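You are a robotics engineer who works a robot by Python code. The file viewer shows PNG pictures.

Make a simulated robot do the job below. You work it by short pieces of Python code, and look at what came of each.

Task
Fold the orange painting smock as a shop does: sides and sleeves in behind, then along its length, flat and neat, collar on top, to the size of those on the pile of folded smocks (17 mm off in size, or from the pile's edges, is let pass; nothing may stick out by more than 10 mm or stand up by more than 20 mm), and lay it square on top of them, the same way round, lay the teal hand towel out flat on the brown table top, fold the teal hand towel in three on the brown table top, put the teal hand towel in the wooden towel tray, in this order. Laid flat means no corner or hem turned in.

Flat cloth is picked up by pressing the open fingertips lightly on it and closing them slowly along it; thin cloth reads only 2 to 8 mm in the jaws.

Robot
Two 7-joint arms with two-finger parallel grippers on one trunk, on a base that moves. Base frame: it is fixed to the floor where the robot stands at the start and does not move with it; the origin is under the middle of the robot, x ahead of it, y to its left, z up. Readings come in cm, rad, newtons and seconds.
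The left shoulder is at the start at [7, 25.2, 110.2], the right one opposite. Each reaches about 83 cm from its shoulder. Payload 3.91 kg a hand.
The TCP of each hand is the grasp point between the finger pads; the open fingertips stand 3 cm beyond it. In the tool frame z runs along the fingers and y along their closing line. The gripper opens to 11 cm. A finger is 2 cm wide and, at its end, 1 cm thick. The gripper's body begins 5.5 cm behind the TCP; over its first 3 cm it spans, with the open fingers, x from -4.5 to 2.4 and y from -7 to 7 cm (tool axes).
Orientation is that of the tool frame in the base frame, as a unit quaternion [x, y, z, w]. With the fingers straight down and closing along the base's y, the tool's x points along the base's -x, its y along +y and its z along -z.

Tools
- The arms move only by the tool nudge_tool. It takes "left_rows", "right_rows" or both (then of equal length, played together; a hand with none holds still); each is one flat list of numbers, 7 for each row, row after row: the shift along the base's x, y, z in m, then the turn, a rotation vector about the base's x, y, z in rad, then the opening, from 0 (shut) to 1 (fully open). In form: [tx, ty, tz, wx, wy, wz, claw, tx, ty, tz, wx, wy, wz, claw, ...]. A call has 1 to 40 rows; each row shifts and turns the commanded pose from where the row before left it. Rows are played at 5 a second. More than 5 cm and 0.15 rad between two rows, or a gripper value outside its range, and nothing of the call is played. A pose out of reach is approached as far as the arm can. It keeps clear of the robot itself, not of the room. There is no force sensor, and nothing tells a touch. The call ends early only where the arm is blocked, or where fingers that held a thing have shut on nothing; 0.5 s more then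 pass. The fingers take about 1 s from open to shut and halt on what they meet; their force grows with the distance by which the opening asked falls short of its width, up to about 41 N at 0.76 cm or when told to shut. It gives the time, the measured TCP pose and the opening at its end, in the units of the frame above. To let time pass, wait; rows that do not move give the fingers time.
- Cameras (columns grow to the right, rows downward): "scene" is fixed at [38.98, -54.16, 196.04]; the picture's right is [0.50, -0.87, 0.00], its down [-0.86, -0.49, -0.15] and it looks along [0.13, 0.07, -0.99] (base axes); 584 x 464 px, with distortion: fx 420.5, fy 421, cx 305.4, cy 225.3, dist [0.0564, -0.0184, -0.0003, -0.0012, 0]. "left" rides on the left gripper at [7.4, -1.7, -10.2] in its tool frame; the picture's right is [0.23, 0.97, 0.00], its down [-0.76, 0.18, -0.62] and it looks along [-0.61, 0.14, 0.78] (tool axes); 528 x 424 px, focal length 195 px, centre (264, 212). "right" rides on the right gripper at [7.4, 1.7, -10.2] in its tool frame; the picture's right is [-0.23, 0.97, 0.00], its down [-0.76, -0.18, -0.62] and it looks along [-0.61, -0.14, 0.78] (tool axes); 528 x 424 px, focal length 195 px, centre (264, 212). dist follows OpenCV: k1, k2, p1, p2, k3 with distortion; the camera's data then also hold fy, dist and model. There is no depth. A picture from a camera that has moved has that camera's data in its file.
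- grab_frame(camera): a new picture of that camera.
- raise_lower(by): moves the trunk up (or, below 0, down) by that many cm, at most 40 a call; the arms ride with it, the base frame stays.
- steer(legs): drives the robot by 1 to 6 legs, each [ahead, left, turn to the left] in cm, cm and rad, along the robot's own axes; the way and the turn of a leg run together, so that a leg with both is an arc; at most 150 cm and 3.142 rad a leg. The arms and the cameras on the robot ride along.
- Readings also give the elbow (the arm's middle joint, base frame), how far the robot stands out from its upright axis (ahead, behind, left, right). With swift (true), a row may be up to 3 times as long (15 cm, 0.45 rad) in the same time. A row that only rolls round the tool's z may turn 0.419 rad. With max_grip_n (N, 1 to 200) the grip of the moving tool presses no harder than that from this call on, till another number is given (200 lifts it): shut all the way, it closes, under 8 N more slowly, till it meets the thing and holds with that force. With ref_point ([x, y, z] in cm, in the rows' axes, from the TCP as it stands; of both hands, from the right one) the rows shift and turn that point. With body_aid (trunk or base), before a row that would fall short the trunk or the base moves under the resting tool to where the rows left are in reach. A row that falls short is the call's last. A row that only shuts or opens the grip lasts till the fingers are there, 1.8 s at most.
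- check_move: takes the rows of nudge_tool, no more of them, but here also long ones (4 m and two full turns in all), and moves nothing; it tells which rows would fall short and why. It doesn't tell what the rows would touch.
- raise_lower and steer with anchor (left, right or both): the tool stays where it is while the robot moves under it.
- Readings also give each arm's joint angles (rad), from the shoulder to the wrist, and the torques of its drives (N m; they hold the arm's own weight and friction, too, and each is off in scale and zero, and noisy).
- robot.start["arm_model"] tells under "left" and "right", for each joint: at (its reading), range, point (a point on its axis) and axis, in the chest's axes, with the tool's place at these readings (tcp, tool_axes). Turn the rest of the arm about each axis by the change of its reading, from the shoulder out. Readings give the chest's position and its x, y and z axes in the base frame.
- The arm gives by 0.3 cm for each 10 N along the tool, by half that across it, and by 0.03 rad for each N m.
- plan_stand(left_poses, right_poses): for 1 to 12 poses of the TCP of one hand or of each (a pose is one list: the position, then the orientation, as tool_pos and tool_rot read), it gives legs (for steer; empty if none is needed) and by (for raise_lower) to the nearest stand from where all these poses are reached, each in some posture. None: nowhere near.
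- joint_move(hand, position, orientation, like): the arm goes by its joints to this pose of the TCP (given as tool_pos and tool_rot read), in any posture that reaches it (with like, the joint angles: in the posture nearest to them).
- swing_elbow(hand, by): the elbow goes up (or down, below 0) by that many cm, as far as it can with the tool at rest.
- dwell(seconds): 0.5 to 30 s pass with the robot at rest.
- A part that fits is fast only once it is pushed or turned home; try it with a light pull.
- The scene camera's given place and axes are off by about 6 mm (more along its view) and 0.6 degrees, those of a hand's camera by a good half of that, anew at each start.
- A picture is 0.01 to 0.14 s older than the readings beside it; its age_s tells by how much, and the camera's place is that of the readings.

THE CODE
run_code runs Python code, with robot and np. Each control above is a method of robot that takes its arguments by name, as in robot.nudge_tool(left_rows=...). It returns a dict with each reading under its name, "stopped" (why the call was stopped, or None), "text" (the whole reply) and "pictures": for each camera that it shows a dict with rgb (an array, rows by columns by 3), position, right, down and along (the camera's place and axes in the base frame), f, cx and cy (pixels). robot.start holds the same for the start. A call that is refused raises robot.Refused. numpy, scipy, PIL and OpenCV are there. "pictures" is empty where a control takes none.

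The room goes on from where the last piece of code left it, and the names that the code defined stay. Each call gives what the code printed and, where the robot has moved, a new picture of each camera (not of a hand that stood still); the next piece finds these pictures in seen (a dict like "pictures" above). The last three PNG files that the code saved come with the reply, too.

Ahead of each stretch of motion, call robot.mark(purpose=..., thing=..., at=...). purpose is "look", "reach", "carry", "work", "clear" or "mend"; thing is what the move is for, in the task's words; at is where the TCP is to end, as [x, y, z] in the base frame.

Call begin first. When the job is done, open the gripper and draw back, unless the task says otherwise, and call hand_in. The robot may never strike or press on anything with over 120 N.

Request:
begin()

```text
The code runs in /workdir/runs/start0.
t: 0.0
left_tool_pos: [43.05, -0.2, 106.25]
left_tool_rot: [0.003, 1.0, 0.001, -0.001]
left_grip_width: 11.0
left_joint angles: [2.402, 0.23, -1.478, 1.709, -1.241, 1.689, -1.635]
left_joint torques: [20.07, 1.85, 5.74, -1.82, -0.02, -0.05, 0.09]
left_elbow: [38.4, 29.9, 120.79]
right_tool_pos: [29.05, -42.24, 104.77]
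right_tool_rot: [0.002, 1.0, 0.001, 0.004]
right_grip_width: 11.0
right_joint angles: [-1.0, 1.452, 2.039, 2.332, 1.939, -1.937, 0.714]
right_joint torques: [5.13, 0.3, 5.94, -2.2, -0.01, 0.0, 0.0]
right_elbow: [5.73, -58.59, 111.49]
trunk travel left (down, up): [-36.7, 14.7]
robot x, y, heading: [-0.04, -0.09, 0.0]
stands out: [48.0, 30.0, 36.0, 66.0]
chest position: [5.3, 0.0, 111.24]
chest axes: [[0.8696, 0.0, -0.4937], [0.0, 1.0, 0.0], [0.4937, 0.0, 0.8696]]
at 0 s; pictures: scene, right, left
```

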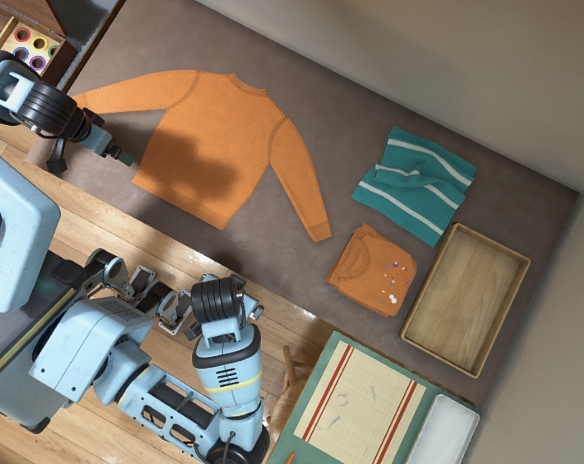

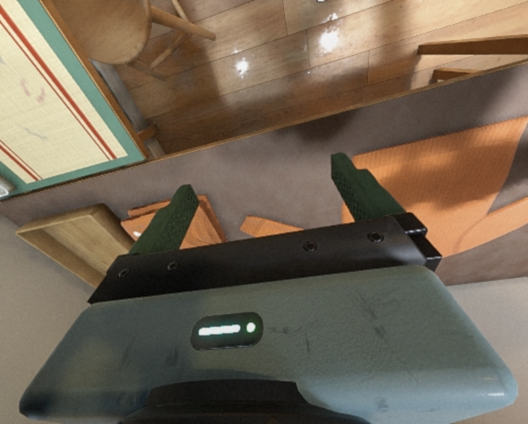

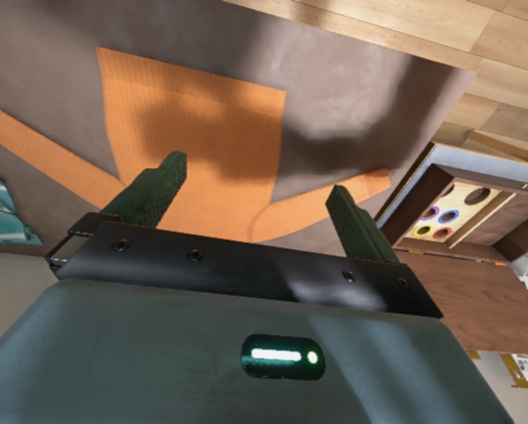

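```python
import numpy as np, cv2
from PIL import Image
print(robot.start.keys())
for k,v in robot.start.items():
    if k not in('pictures','text'): print(k,v)
for c,p in robot.start['pictures'].items():
    print(c,{k:(v if k!='rgb' else v.shape) for k,v in p.items()})
P0=robot.start['pictures']
Image.fromarray(P0['scene']['rgb']).resize((1752,1392),Image.LANCZOS).save('s0.png')
```

```text
dict_keys(['stopped', 'text', 't', 'left_tool_pos', 'left_tool_rot', 'left_grip_width', 'left_joint angles', 'left_joint torques', 'left_elbow', 'right_tool_pos', 'right_tool_rot', 'right_grip_width', 'right_joint angles', 'right_joint torques', 'right_elbow', 'trunk travel left (down, up)', 'robot x, y, heading', 'stands out', 'chest position', 'chest axes', 'pictures', 'arm_model'])
stopped None
t 0.0
left_tool_pos [43.05, -0.2, 106.25]
left_tool_rot [0.003, 1.0, 0.001, -0.001]
left_grip_width 11.0
left_joint angles [2.402, 0.23, -1.478, 1.709, -1.241, 1.689, -1.635]
left_joint torques [20.07, 1.85, 5.74, -1.82, -0.02, -0.05, 0.09]
left_elbow [38.4, 29.9, 120.79]
right_tool_pos [29.05, -42.24, 104.77]
right_tool_rot [0.002, 1.0, 0.001, 0.004]
right_grip_width 11.0
right_joint angles [-1.0, 1.452, 2.039, 2.332, 1.939, -1.937, 0.714]
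right_joint torques [5.13, 0.3, 5.94, -2.2, -0.01, 0.0, 0.0]
right_elbow [5.73, -58.59, 111.49]
trunk travel left (down, up) [-36.7, 14.7]
robot x, y, heading [-0.04, -0.09, 0.0]
stands out [48.0, 30.0, 36.0, 66.0]
chest position [5.3, 0.0, 111.24]
chest axes [[0.8696, 0.0, -0.4937], [0.0, 1.0, 0.0], [0.4937, 0.0, 0.8696]]
arm_model {'left': {'at': [2.40192, 0.23091, -1.47899, 1.70798, -1.24075, 1.68878, -1.63607], 'range': [[-1.15192, 2.96706], [-0.40143, 2.56563], [-2.56563, 2.56563], [0.03491, 2.51327], [-2.86234, 2.86234], [-2.00713, 2.00713], [-3.00197, 3.00197]], 'point': [[2.0, 18.2, 0.0], [2.0, 25.2, 0.0], [8.55, 27.48, 7.18], [24.09, 29.91, 24.62], [26.03, 20.44, 28.13], [25.94, -0.27, 30.83], [28.64, -0.26, 26.05]], 'axis': [[0.0, -1.0, 0.0], [-0.7387, 0.0, 0.674], [-0.6562, -0.2288, -0.7191], [0.7497, -0.0892, -0.6557], [0.0047, 0.9916, -0.1296], [0.869, 0.0601, 0.4912], [-0.4919, -0.0026, 0.8706]], 'slides': [False, False, False, False, False, False, False], 'tcp': [35.28, -0.22, 14.29], 'tool_axes': [[-0.8706, 0.0051, -0.4919], [0.0032, 1.0, 0.0048], [0.4919, 0.0026, -0.8706]]}, 'right': {'at': [-0.99955, 1.45194, 2.0382, 2.33124, 1.93836, -1.93679, 0.71332], 'range': [[-1.15192, 2.96706], [-0.40143, 2.56563], [-2.56563, 2.56563], [0.03491, 2.51327], [-2.86234, 2.86234], [-2.00713, 2.00713], [-3.00197, 3.00197]], 'point': [[2.0, -18.2, 0.0], [2.0, -25.2, 0.0], [1.0, -35.11, -0.64], [0.19, -58.56, 0.44], [5.26, -54.97, 8.62], [14.3, -42.27, 22.54], [17.06, -42.26, 17.78]], 'axis': [[0.0, -1.0, 0.0], [-0.5406, 0.0, 0.8413], [-0.0998, -0.9929, -0.0641], [-0.859, 0.0534, 0.5092], [0.4327, 0.6076, 0.666], [0.5642, -0.7587, 0.3256], [0.5017, 0.0018, -0.865]], 'slides': [False, False, False, False, False, False, False], 'tcp': [23.83, -42.24, 6.1], 'tool_axes': [[-0.865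, 0.0039, -0.5017], [0.0024, 1.0, 0.0035], [0.5017, 0.0018, -0.865]]}}
scene {'position': array([ 38.98, -54.16, 196.04]), 'right': array([ 0.4954, -0.8687,  0.    ]), 'down': array([-0.8594, -0.4901, -0.146 ]), 'along': array([ 0.1268,  0.0723, -0.9893]), 'f': 420.5, 'cx': 305.4, 'cy': 225.3, 'fy': 421.0, 'dist': array([ 0.0564, -0.0184, -0.0003, -0.0012,  0.    ]), 'model': 'radial', 'age_s': 0.108, 'rgb': (464, 584, 3)}
right {'position': array([ 21.6 , -40.41, 114.87]), 'right': array([0.2305, 0.9731, 0.0041]), 'down': array([ 0.7555, -0.1817,  0.6294]), 'along': array([ 0.6132, -0.142 , -0.7771]), 'f': 194.9, 'cx': 264.0, 'cy': 212.0, 'age_s': 0.019, 'rgb': (424, 528, 3)}
left {'position': array([ 35.66,  -1.96, 116.48]), 'right': array([-0.2226,  0.9749,  0.0033]), 'down': array([0.764 , 0.1724, 0.6218]), 'along': array([ 0.6056,  0.1409, -0.7831]), 'f': 194.9, 'cx': 264.0, 'cy': 212.0, 'age_s': 0.032, 'rgb': (424, 528, 3)}
at 0 s; pictures: s0.png
```

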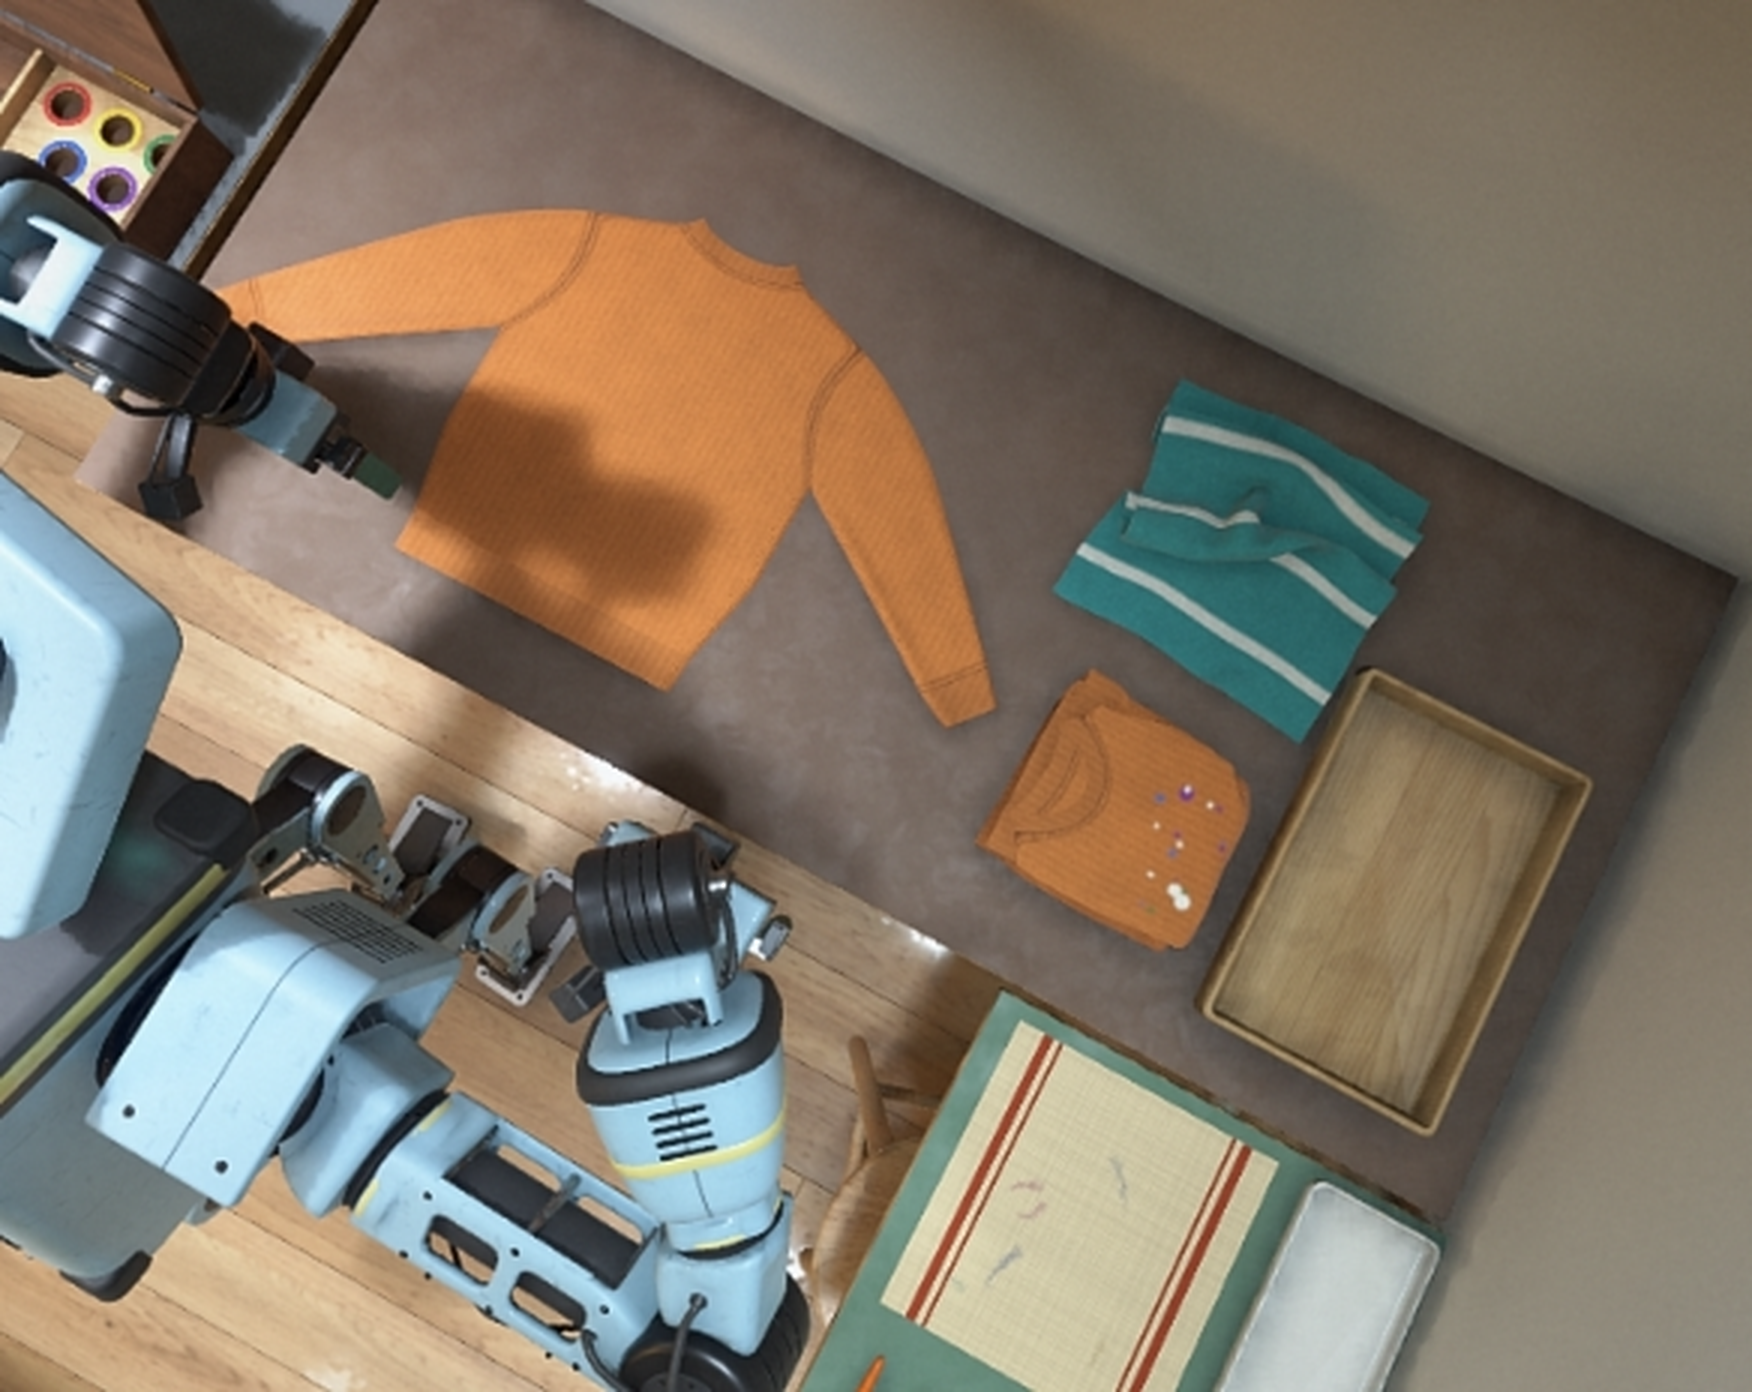

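```python
def up(p,name,box=None,s=3):
    im=Image.fromarray(p['rgb'])
    if box: im=im.crop(box)
    im.resize((im.width*s,im.height*s),Image.LANCZOS).save(name)
up(P0['left'],'l0.png');up(P0['right'],'r0.png')
up(P0['scene'],'pile0.png',(310,210,430,330),10)
```

```text
at 0 s; pictures: l0.png, r0.png, pile0.png
```

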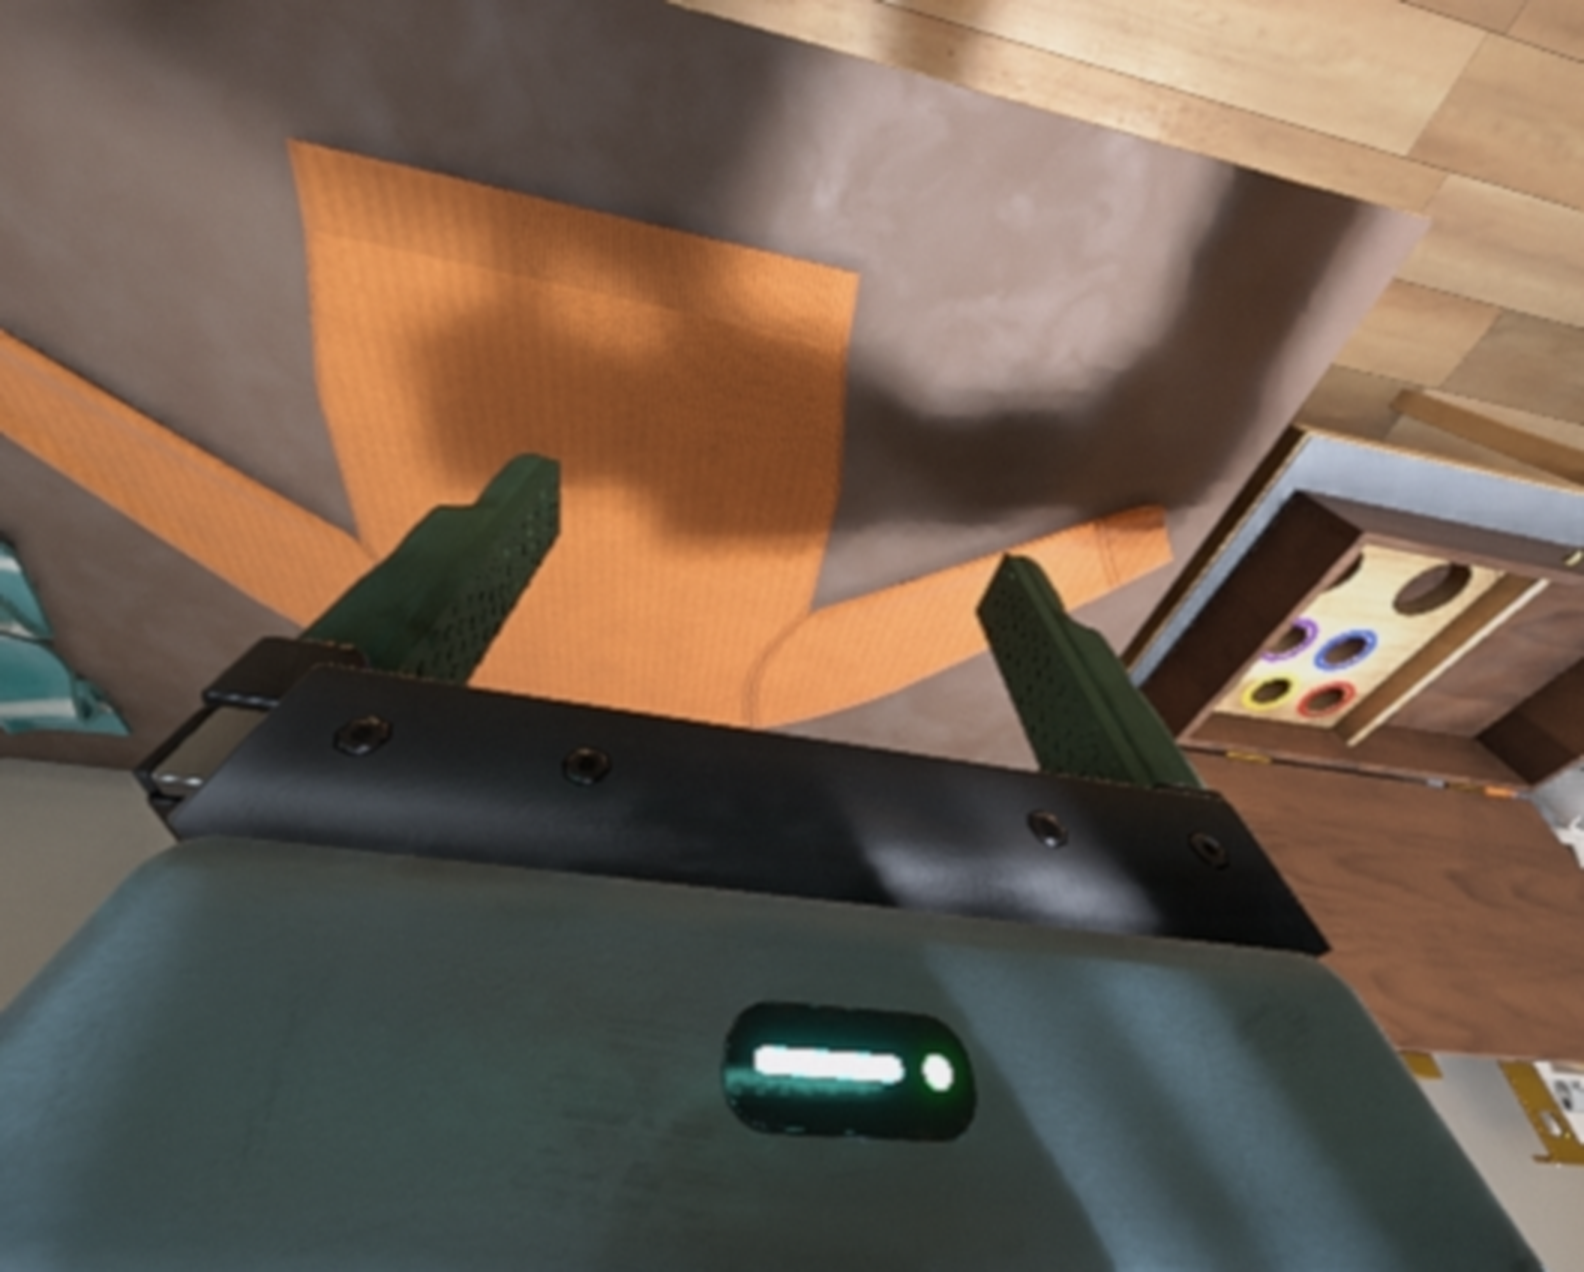

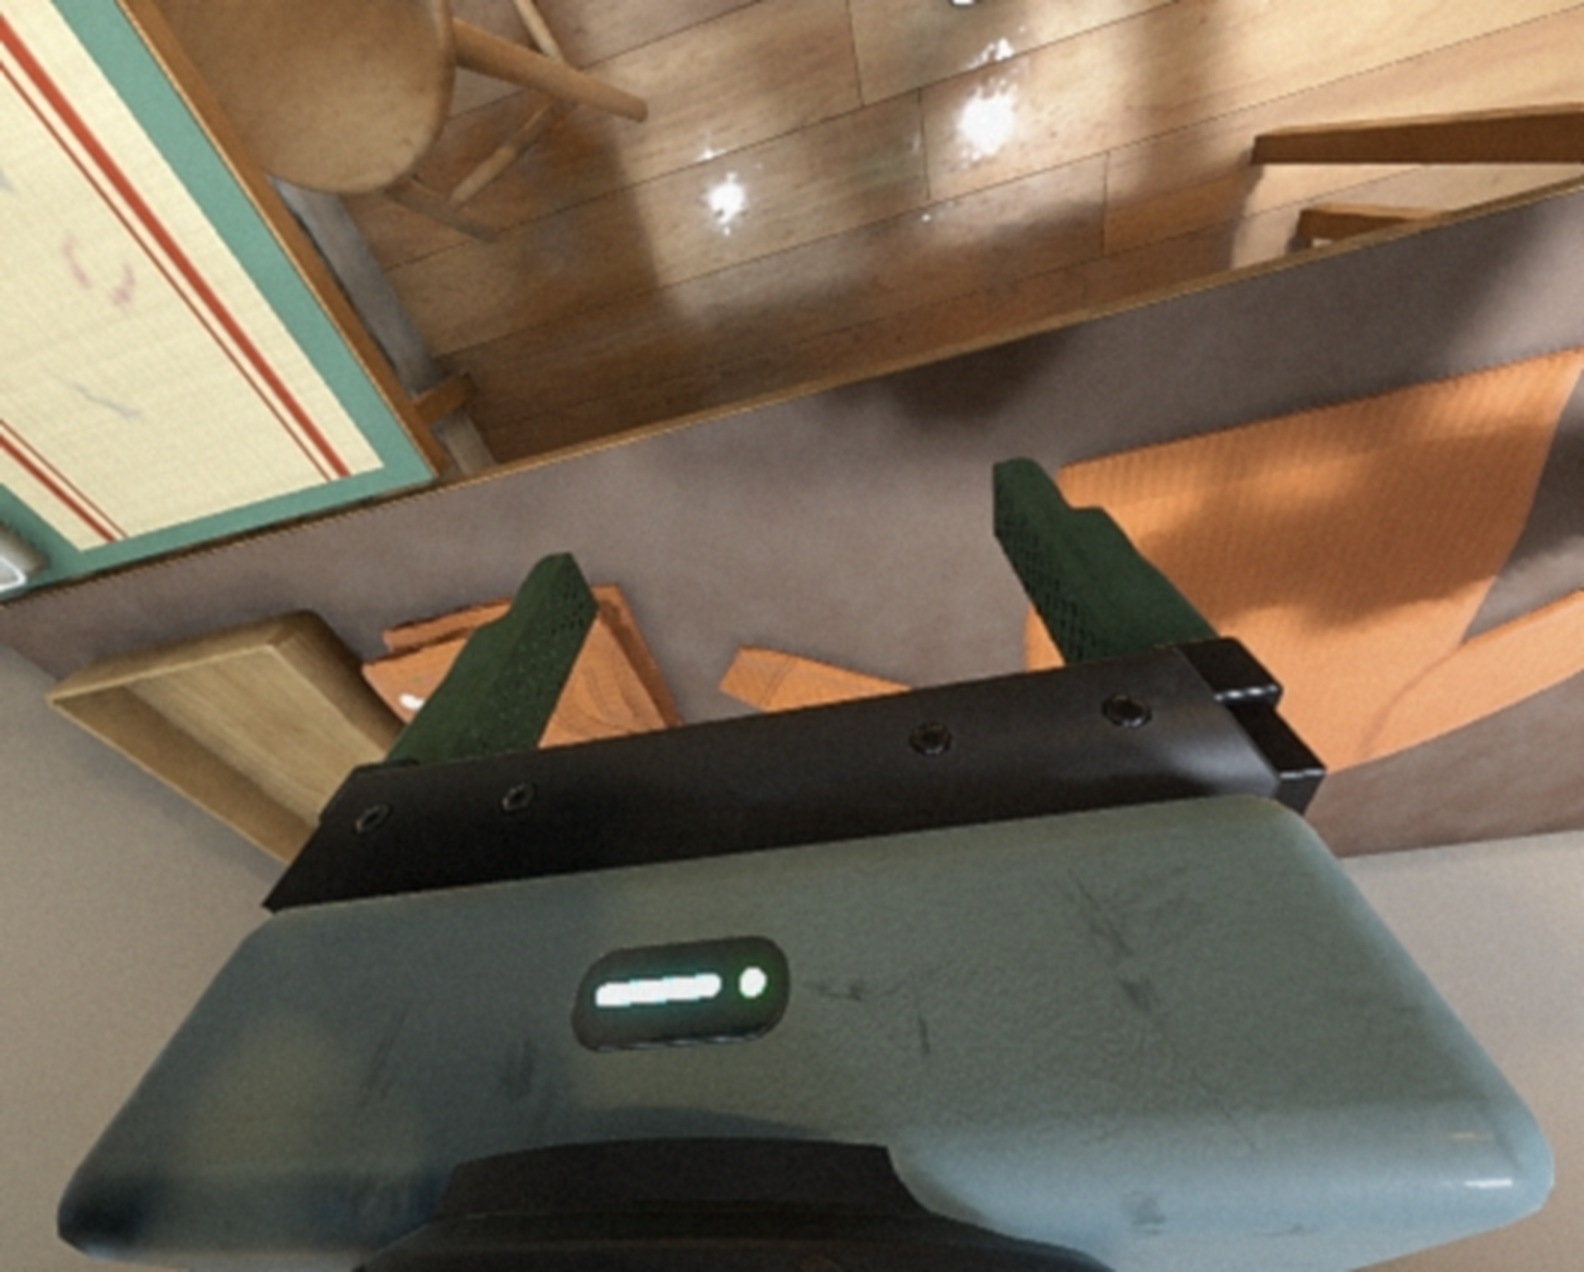

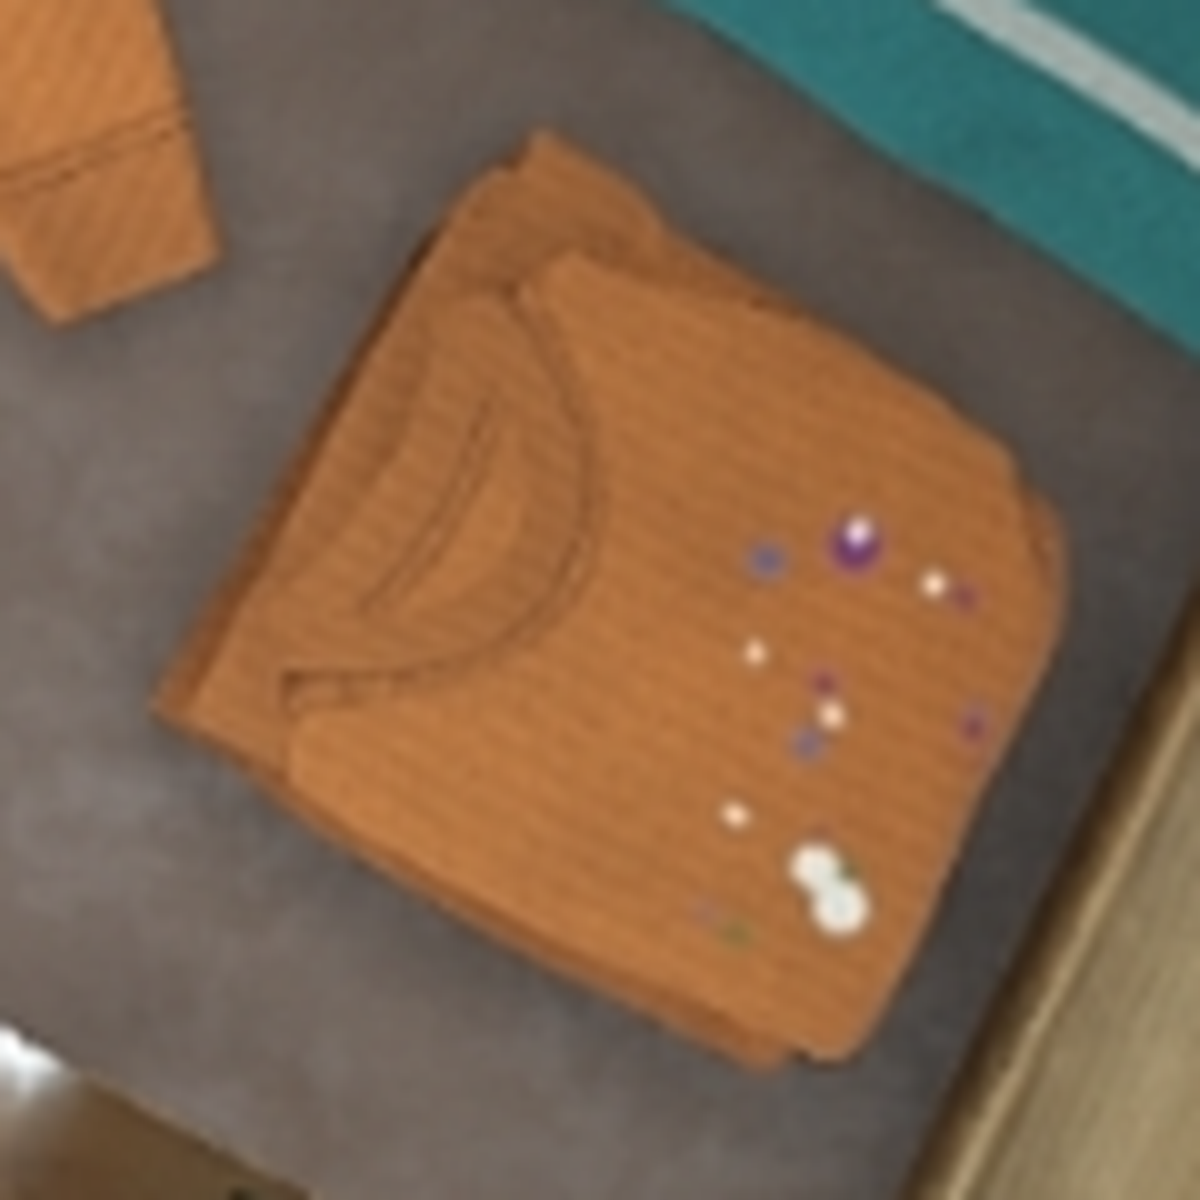

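```python
def ray(p,u,v):
    if 'dist' in p and p['dist'] is not None:
        K=np.array([[p['f'],0,p['cx']],[0,p.get('fy',p['f']),p['cy']],[0,0,1.]])
        x,y=cv2.undistortPoints(np.array([[[u,v]]],float),K,np.array(p['dist'],float))[0,0]
    else: x,y=(u-p['cx'])/p['f'],(v-p['cy'])/p['f']
    d=x*np.array(p['right'])+y*np.array(p['down'])+np.array(p['along'])
    return np.array(p['position'],float),d/np.linalg.norm(d)
def onz(p,u,v,z):
    o,d=ray(p,u,v); return o+d*(z-o[2])/d[2]
def proj(p,X):
    X=np.atleast_2d(np.array(X,float))-p['position']
    a=X@p['right'];b=X@p['down'];c=X@p['along']
    x=a/c;y=b/c
    if 'dist' in p and p['dist'] is not None:
        k1,k2,p1,p2,k3=p['dist'];r2=x*x+y*y;g=1+k1*r2+k2*r2**2+k3*r2**3
        x,y=x*g+2*p1*x*y+p2*(r2+2*x*x),y*g+p1*(r2+2*y*y)+2*p2*x*y
    uv=np.stack([p['f']*x+p['cx'],p.get('fy',p['f'])*y+p['cy']],1)
    uv[c<=0.1]=-1e4
    return uv
def tri(rs):
    A=np.zeros((3,3));b=np.zeros(3)
    for o,d in rs:
        M=np.eye(3)-np.outer(d,d);A+=M;b+=M@o
    X=np.linalg.solve(A,b)
    return X,[round(float(np.linalg.norm(np.cross(X-o,d))),2) for o,d in rs]
S,L,R=P0['scene'],P0['left'],P0['right']
def r3(p,u,v,s=3): return ray(p,(u+.5)/s-.5,(v+.5)/s-.5)
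np.set_printoptions(precision=2,suppress=True,linewidth=150)
print('hemR',tri([r3(S,668,691),r3(L,289,139),r3(R,1060,467)]))
print('hemL',tri([r3(S,396,546),r3(L,860,274)]))
print('pitL',tri([r3(S,498,328),r3(L,812,611),r3(R,1462,646)]))
print('tabcorner',tri([r3(S,75,481),r3(L,1431,217)]))
print('cuff',tri([r3(S,948,728),r3(R,742,647)]),tri([r3(S,996,709),r3(R,720,687)]))
print('pile corner',tri([r3(S,976,843),r3(R,617,586)]))
print('pile top corner',tri([r3(S,1186,948),r3(R,362,666)]))
print('white',tri([r3(S,1180,899),r3(R,410,702)]))
print('tray',tri([r3(S,1432,1135),r3(R,48,696)]),tri([r3(S,1198,1008),r3(R,305,612)]))
print('green',tri([r3(S,1003,991),r3(R,437,478)]))
```

```text
hemR (array([ 40.64, -26.42,  78.31]), [0.84, 0.73, 0.42])
hemL (array([39.75,  2.83, 79.38]), [0.74, 0.74])
pitL (array([63.42,  6.14, 78.23]), [0.65, 0.95, 0.71])
tabcorner (array([30.42, 31.99, 78.52]), [0.67, 0.67])
cuff (array([ 51.08, -50.98,  77.94]), [0.58, 0.58]) (array([ 54.83, -54.04,  78.16]), [0.61, 0.61])
pile corner (array([ 42.93, -58.38,  78.32]), [0.55, 0.55])
pile top corner (array([ 43.79, -78.96,  81.23]), [0.74, 0.74])
white (array([ 47.17, -76.37,  82.47]), [0.83, 0.83])
tray (array([  40.35, -104.07,   81.97]), [0.74, 0.74]) (array([ 39.79, -82.9 ,  78.29]), [0.7, 0.7])
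green (array([ 32.47, -66.88,  77.76]), [0.5, 0.5])
at 0 s; pictures: none, as the robot has not moved
```

```python
ZT=78.0
def top(p,z,x0,x1,y0,y1,s=10,name=None,grid=5,pts=None):
    # image up = +x, image left = +y
    W=int((y1-y0)*s);H=int((x1-x0)*s)
    ys=y1-(np.arange(W)+.5)/s; xs=x1-(np.arange(H)+.5)/s
    YY,XX=np.meshgrid(ys,xs)
    uv=proj(p,np.stack([XX.ravel(),YY.ravel(),np.full(XX.size,z)],1)).astype(np.float32)
    im=cv2.remap(p['rgb'],uv[:,0].reshape(H,W),uv[:,1].reshape(H,W),cv2.INTER_CUBIC)
    raw=im.copy()
    if grid:
        ov=im.copy()
        for x in np.arange(np.ceil(x0/grid)*grid,x1,grid):
            r=int((x1-x)*s);cv2.line(ov,(0,r),(W,r),(255,255,255),1)
        for y in np.arange(np.ceil(y0/grid)*grid,y1,grid):
            c=int((y1-y)*s);cv2.line(ov,(c,0),(c,H),(255,255,255),1)
        im=cv2.addWeighted(ov,.25,im,.75,0)
        for x in np.arange(np.ceil(x0/grid)*grid,x1,grid):
            r=int((x1-x)*s);cv2.putText(im,'%g'%x,(2,r-2),0,.45,(255,255,0),1,cv2.LINE_AA)
        for y in np.arange(np.ceil(y0/grid)*grid,y1,grid):
            c=int((y1-y)*s);cv2.putText(im,'%g'%y,(c+2,12),0,.45,(255,255,0),1,cv2.LINE_AA)
    if pts is not None:
        for q in pts: cv2.circle(im,(int((y1-q[1])*s),int((x1-q[0])*s)),3,(0,0,255),-1)
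    if name: Image.fromarray(im).save(name)
    return raw
top(S,ZT,20,105,-115,45,10,'top.png')
top(S,81.5,35,72,-88,-50,28,'pile.png',grid=2);
```

```text
at 0 s; pictures: top.png, pile.png
```

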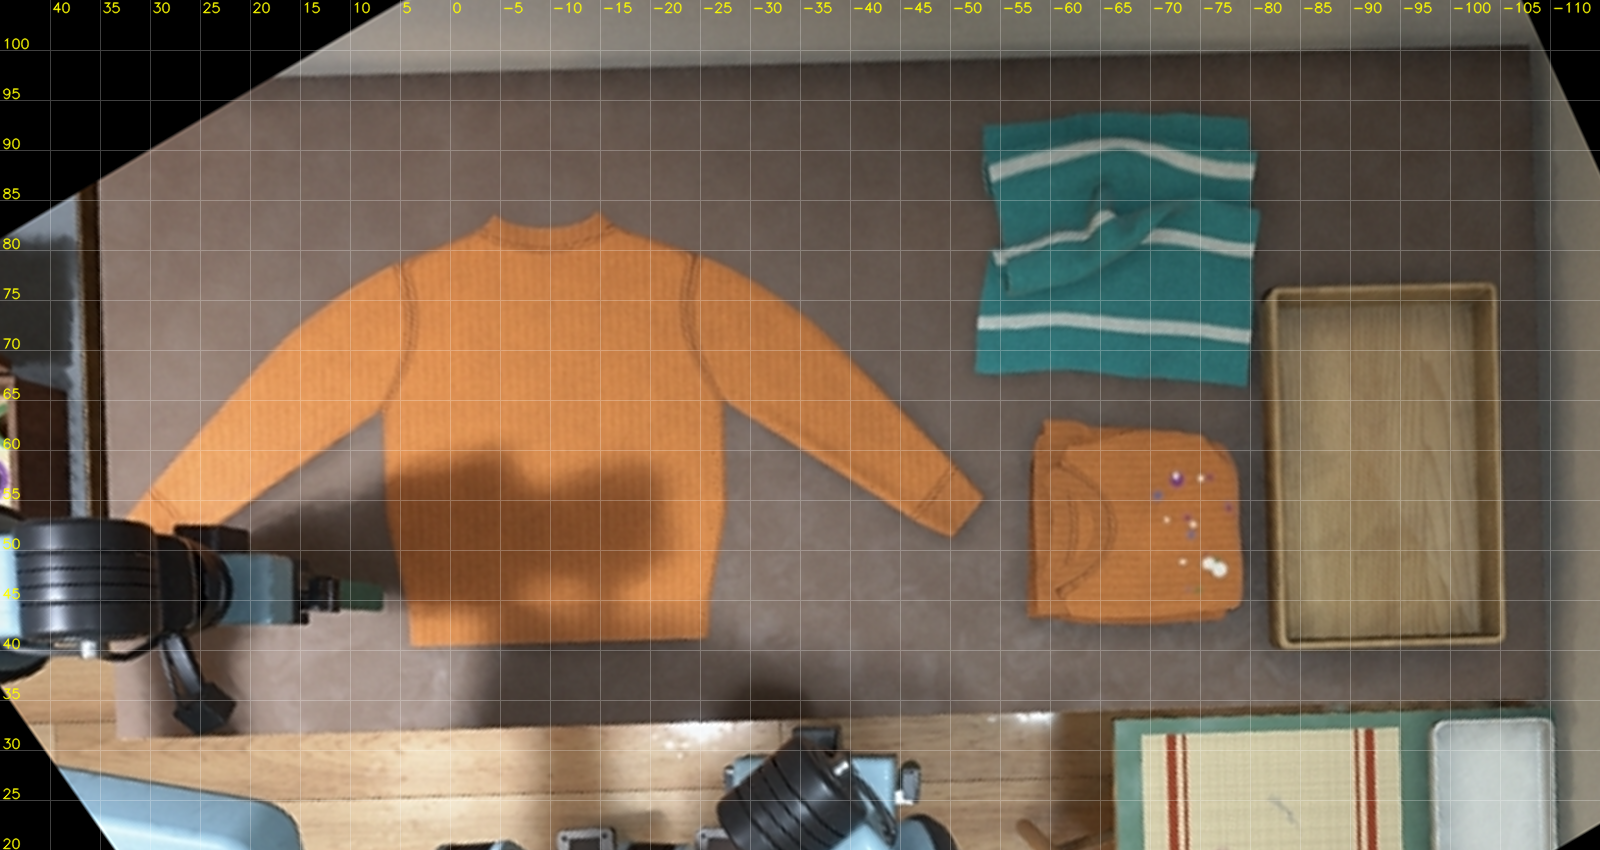

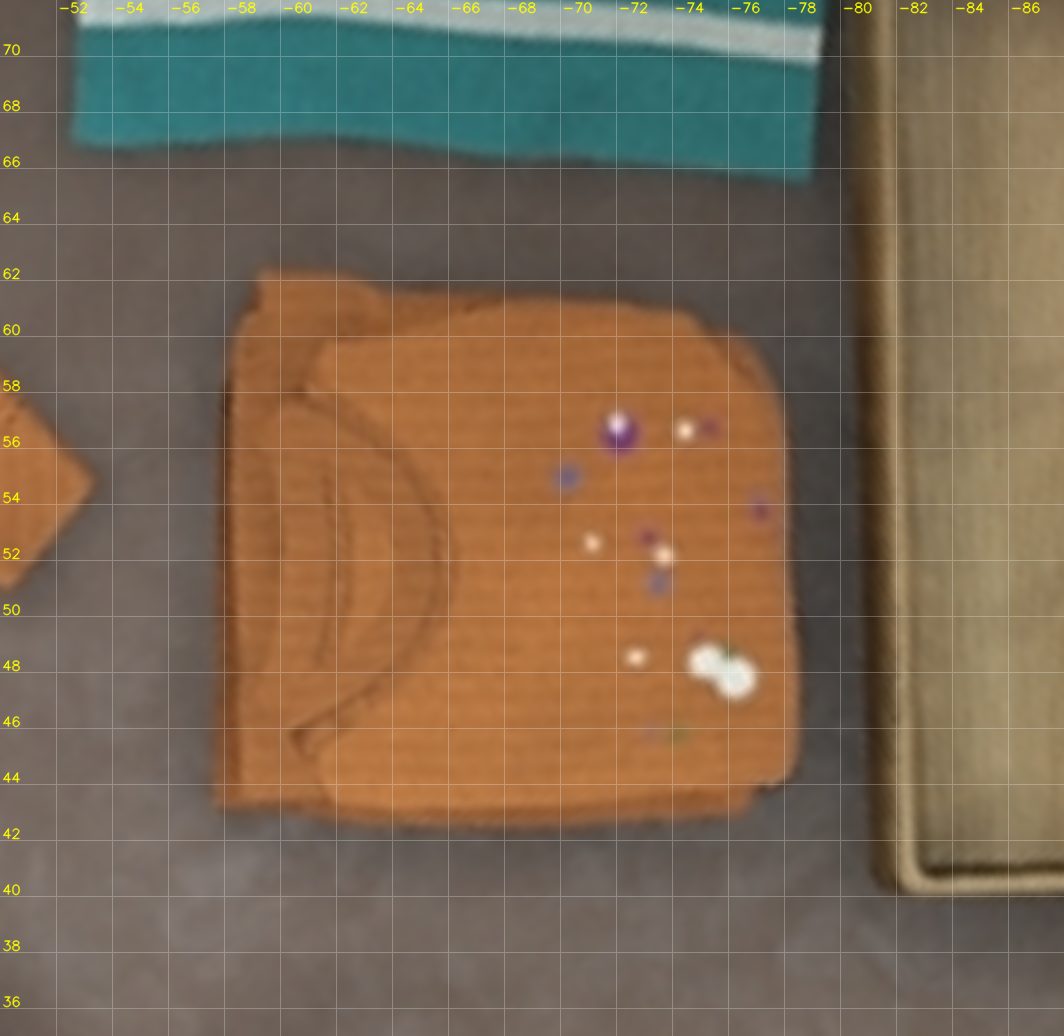

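```python
top(S,0,-60,60,-110,50,6,'floor.png',grid=10);
top(R,0,-40,90,-120,50,6,'floorR.png',grid=10);
top(R,45,-20,70,-110,20,8,'floorR45.png',grid=10);
print('stool foot',onz(R,645/3,112/3,0),onz(S,855/3,1042/3,0), onz(R,492/3,238/3,0))
print('base corner',[onz(S,120/3,1295/3,z) for z in (0,10,20,30)])
print('table leg', onz(R,1255/3,150/3,0), onz(R,1300/3,225/3,0))
Q=[0,1,0,0]
for lp,rp in [([[79,-24,81]+Q],[[43,-24,81]+Q]),([[43,4,81]+Q],[[79,4,81]+Q]),([[79,-2,81]+Q],[[79,-19,81]+Q]),([[60,-60,86]+Q],[[45,-60,86]+Q]),([[60,-72,96]+Q,[60,-60,86]+Q],[[45,-72,96]+Q,[45,-60,86]+Q]),(None,[[58,-93,86]+Q]),([[69,-54,81]+Q],[[68,-78,81]+Q])]:
    try:
        kw={}
        if lp: kw['left_poses']=lp
        r=robot.plan_stand(right_poses=rp,**kw);print(lp,rp,r['text'])
    except Exception as e: print(e)
```

```text
stool foot [ 11.17 -59.56   0.  ] [ 11.41 -59.34   0.  ] [ 19.76 -89.64   0.  ]
base corner [array([-69.62,  14.55,   0.  ]), array([-64.08,  11.04,  10.  ]), array([-58.54,   7.54,  20.  ]), array([-53.  ,   4.03,  30.  ])]
table leg [36.46 28.63 -0.  ] [48.28 38.11  0.  ]
[[79, -24, 81, 0, 1, 0, 0]] [[43, -24, 81, 0, 1, 0, 0]] legs: [[22.5, -22.5, 0.0], [0.0, 0.0, -0.262]]
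by: 0.0
[[43, 4, 81, 0, 1, 0, 0]] [[79, 4, 81, 0, 1, 0, 0]] legs: [[15.0, 0.0, 0.0], [0.0, 0.0, 0.524]]
by: 0.0
[[79, -2, 81, 0, 1, 0, 0]] [[79, -19, 81, 0, 1, 0, 0]] legs: [[22.5, -7.5, 0.0]]
by: -10.0
[[60, -60, 86, 0, 1, 0, 0]] [[45, -60, 86, 0, 1, 0, 0]] legs: [[15.0, -30.0, 0.0], [0.0, 0.0, -0.524]]
by: -10.0
[[60, -72, 96, 0, 1, 0, 0], [60, -60, 86, 0, 1, 0, 0]] [[45, -72, 96, 0, 1, 0, 0], [45, -60, 86, 0, 1, 0, 0]] legs: [[15.0, -30.0, 0.0], [0.0, 0.0, -1.047]]
by: 10.0
None [[58, -93, 86, 0, 1, 0, 0]] legs: [[22.5, -30.0, 0.0]]
by: 0.0
[[69, -54, 81, 0, 1, 0, 0]] [[68, -78, 81, 0, 1, 0, 0]] legs: [[30.0, -37.5, 0.0]]
by: 0.0
at 0 s; pictures: scene, floor.png, floorR.png, floorR45.png
```

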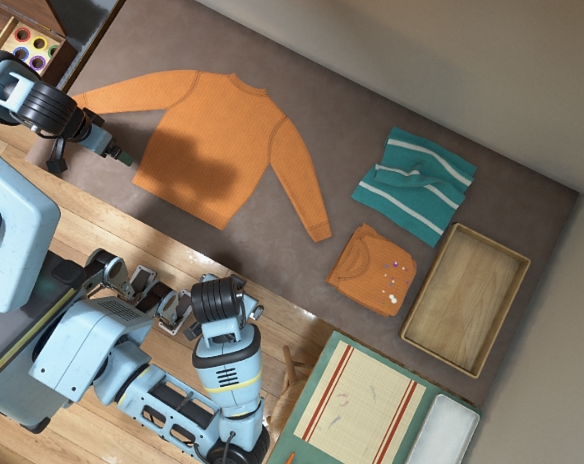

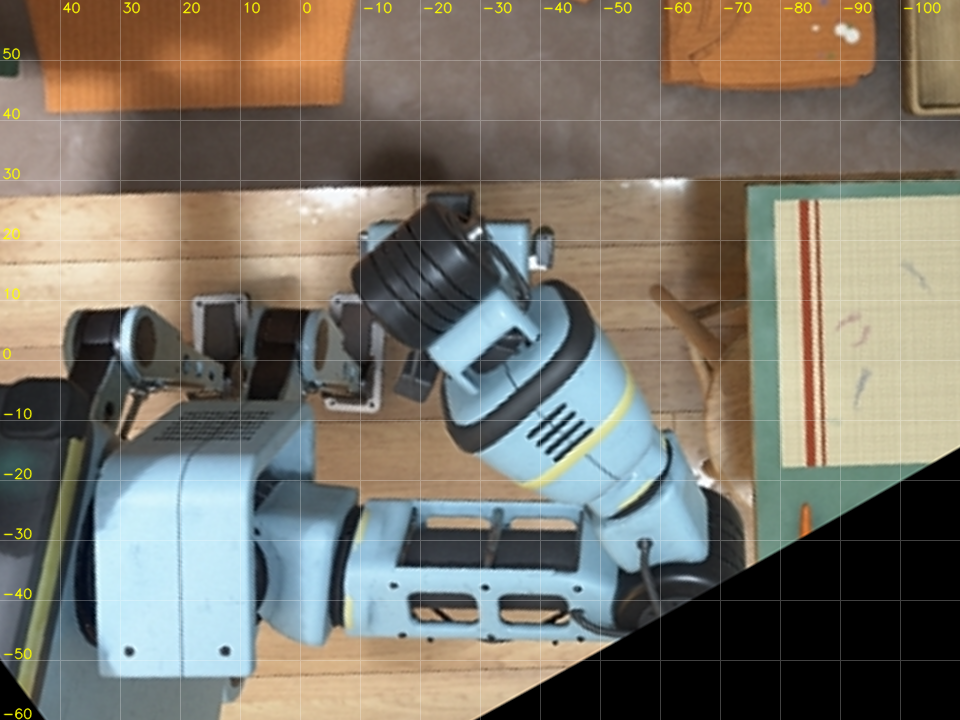

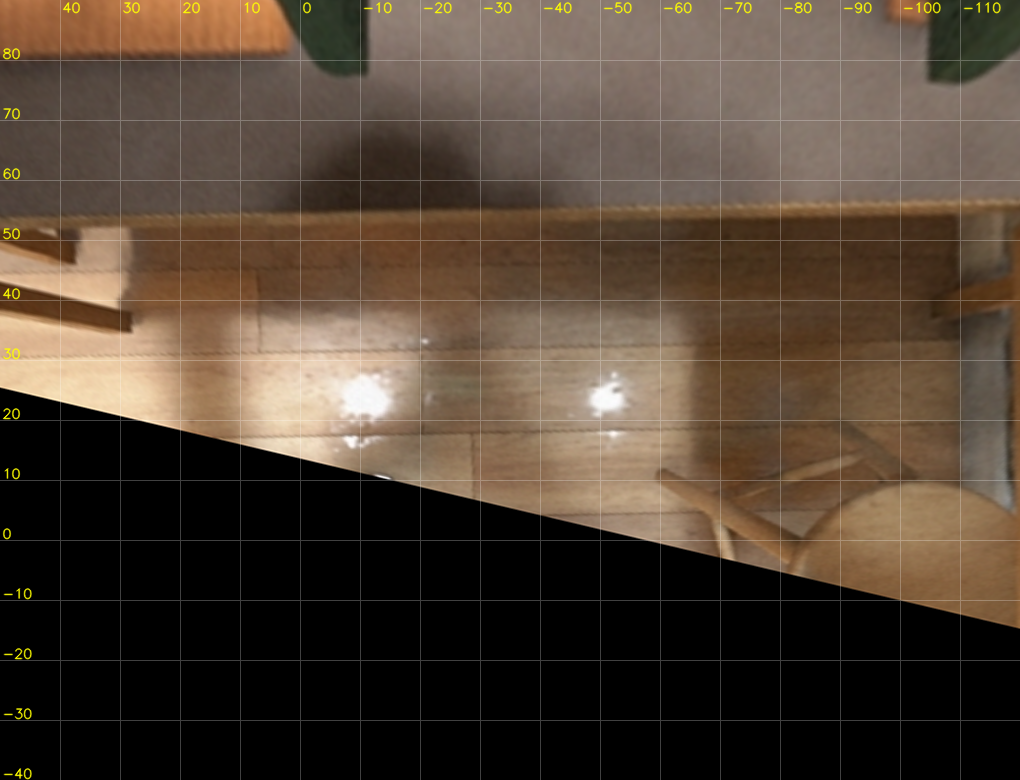

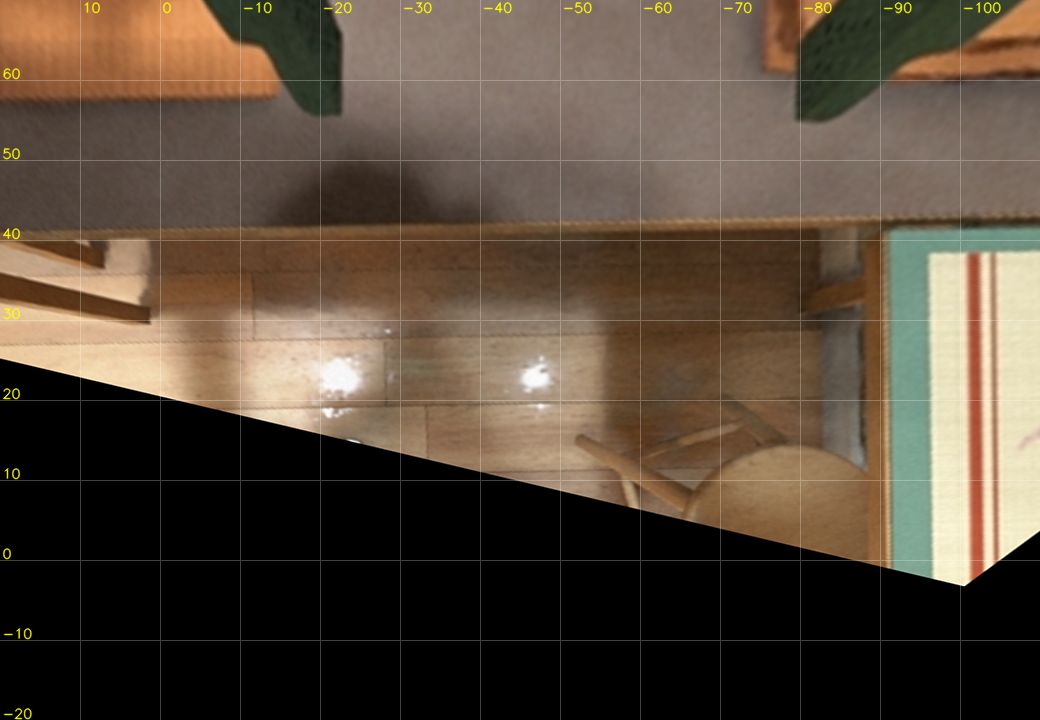

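```python
from scipy.spatial.transform import Rotation as Rot, Slerp
from scipy.optimize import least_squares
AM=robot.start['arm_model']
ST=dict(robot.start)
def fk(h,q,full=False):
    m=AM[h];Rm=np.eye(3);t=np.zeros(3);pts=[]
    for i in range(7):
        p=np.array(m['point'][i]);a=np.array(m['axis'][i]);a=a/np.linalg.norm(a)
        pts.append(Rm@p+t)
        Ri=Rot.from_rotvec(a*(q[i]-m['at'][i])).as_matrix()
        t=Rm@(p-Ri@p)+t;Rm=Rm@Ri
    P=Rm@np.array(m['tcp'])+t;T=Rm@np.array(m['tool_axes']).T
    return (P,T,pts) if full else (P,T)
def chest(st): return np.array(st['chest position']),np.array(st['chest axes']).T
def fkb(h,q,ch):
    P,T,pts=fk(h,q,True);c,C=ch
    return c+C@P,C@T,[c+C@p for p in pts]
for h in('left','right'):
    P,T,pts=fkb(h,ST[h+'_joint angles'],chest(ST));print(P,Rot.from_matrix(T).as_quat(),pts[1],pts[3],pts[5])
    for sgn in (1,):
        q=np.array(AM[h]['at']);print('at',q)
R0=Rot.from_quat([0,1,0,0])
def ori(yaw=0,lean=(0,0)):
    # yaw about z in degrees; lean=(deg toward +x, deg toward +y) of the hand's body
    lx,ly=np.radians(lean)
    return Rot.from_rotvec([-ly,lx,0])*Rot.from_euler('z',yaw,degrees=True)*R0
def rowsto(p0,r0,p1,r1,claw=1):
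    return list((np.array(p1)-p0)/100)+list((r1*r0.inv()).as_rotvec())+[claw]
def chk(base,Lw=None,Rw=None):
    # hypothetical stand: way points expressed relative to the present stand
    bx,by,bh=base;cx,cy,chd=ST['robot x, y, heading']
    Rz=Rot.from_euler('z',chd-bh);kw={}
    for h,W in(('left',Lw),('right',Rw)):
        if W is None: continue
        p=np.array(ST[h+'_tool_pos']);r=Rot.from_quat(ST[h+'_tool_rot']);rows=[]
        for (pp,rr) in W:
            pp=Rz.apply(np.array(pp,float)-[bx,by,0])+[cx,cy,0];rr=Rz*rr
            rows+=rowsto(p,r,pp,rr);p,r=pp,rr
        kw[h+'_rows']=[float(x) for x in rows]
    try: return robot.check_move(**kw)['text']
    except robot.Refused as e: return 'REF '+str(e)
for B in[(15,-10,0),(19,-10,0),(22,-10,0)]:
    print(B)
    print(' cuffs',chk(B,[([52,30,90],ori(37)),([52,30,81],ori(37)),([50,10,100],ori(0)),([46,-12,83],ori(-53))],[([54,-50,90],ori(-37)),([54,-50,81],ori(-37)),([54,-50,81],ori(-37)),([54,-50,81],ori(-37))]))
    print(' side R',chk(B,[([47,-25,90],ori()),([47,-25,81],ori()),([47,-13,83],ori())],[([74,-25,90],ori()),([74,-25,81],ori()),([74,-13,83],ori())]))
    print(' length',chk(B,[([80,-3,90],ori(-90,(0,15))),([80,-3,81],ori(-90,(0,15))),([62,-3,100],ori(-90,(0,15))),([43,-3,83],ori(-90,(0,15)))],[([80,-17,90],ori(90,(0,-15))),([80,-17,81],ori(90,(0,-15))),([62,-17,100],ori(90,(0,-15))),([43,-17,83],ori(90,(0,-15)))]))
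```

```text
[ 42.98  -0.26 106.27] [ 0.  1.  0. -0.] [  7.04  25.2  110.25] [ 38.41  29.88 120.76] [ 43.01  -0.31 125.26]
at [ 2.4   0.23 -1.48  1.71 -1.24  1.69 -1.64]
[ 29.02 -42.22 104.78] [0. 1. 0. 0.] [  7.04 -25.2  110.25] [  5.68 -58.56 111.53] [ 28.85 -42.25 123.78]
at [-1.    1.45  2.04  2.33  1.94 -1.94  0.71]
(15, -10, 0)
 cuffs every row is in reach
 side R right hand would fall short: row 1, 2, 3 (row 1: joint 2 at its end (1 is at the shoulder); short by 3.6 cm and 0.0 rad; another posture of the arm reaches the last pose; with body_aid the robot looks for a place from which the rows are in reach)
 length left hand would fall short: row 1, 2, 3, 4 (row 1: joint 7 at its end (1 is at the shoulder); short by 10.6 cm and 0.593 rad; another posture of the arm reaches the last pose; with body_aid the robot looks for a place from which the rows are in reach)
right hand would fall short: row 1, 2, 3 (row 1: joint 2 at its end (1 is at the shoulder); short by 10.3 cm and 0.314 rad; another posture of the arm reaches the last pose; with body_aid the robot looks for a place from which the rows are in reach)
(19, -10, 0)
 cuffs left hand would fall short: row 3, 4 (row 3: joint 4 at its end (1 is at the shoulder); short by 13.9 cm and 0.314 rad; another posture of the arm reaches the last pose; with body_aid the robot looks for a place from which the rows are in reach)
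 side R right hand would fall short: row 1, 2, 3 (row 1: joint 2 at its end (1 is at the shoulder); short by 1.0 cm and 0.0 rad; another posture of the arm reaches the last pose; with body_aid the robot looks for a place from which the rows are in reach)
 length left hand would fall short: row 1, 2, 3, 4 (row 1: joint 7 at its end (1 is at the shoulder); short by 8.6 cm and 0.541 rad; the last pose is in reach with the trunk moved by 5.0 cm; with body_aid the robot looks for a place from which the rows are in reach)
right hand would fall short: row 1, 2, 3, 4 (row 1: joint 2 at its end (1 is at the shoulder); short by 7.5 cm and 0.227 rad; the last pose is in reach with the trunk moved by 5.0 cm; with body_aid the robot looks for a place from which the rows are in reach)
(22, -10, 0)
 cuffs left hand would fall short: row 3, 4 (row 3: joint 4 at its end (1 is at the shoulder); short by 21.8 cm and 0.506 rad; another posture of the arm reaches the last pose; with body_aid the robot looks for a place from which the rows are in reach)
 side R left hand would fall short: row 1 (row 1: the arm would meet the robot's body; short by 1.2 cm and 0.0 rad; another posture of the arm reaches the last pose; with body_aid the robot looks for a place from which the rows are in reach)
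right hand would fall short: row 3 (row 3: joint 1, 2 at its end (1 is at the shoulder); short by 12.2 cm and 0.0 rad; another posture of the arm reaches the last pose; with body_aid the robot looks for a place from which the rows are in reach)
 length left hand would fall short: row 1, 2, 3, 4 (row 1: joint 7 at its end (1 is at the shoulder); short by 7.2 cm and 0.506 rad; the last pose is in reach with the trunk moved by 10.0 cm; with body_aid the robot looks for a place from which the rows are in reach)
right hand would fall short: row 1, 2, 3, 4 (row 1: joint 2 at its end (1 is at the shoulder); short by 5.6 cm and 0.175 rad; the last pose is in reach with the trunk moved by 10.0 cm; with body_aid the robot looks for a place from which the rows are in reach)
at 0 s; pictures: scene
```

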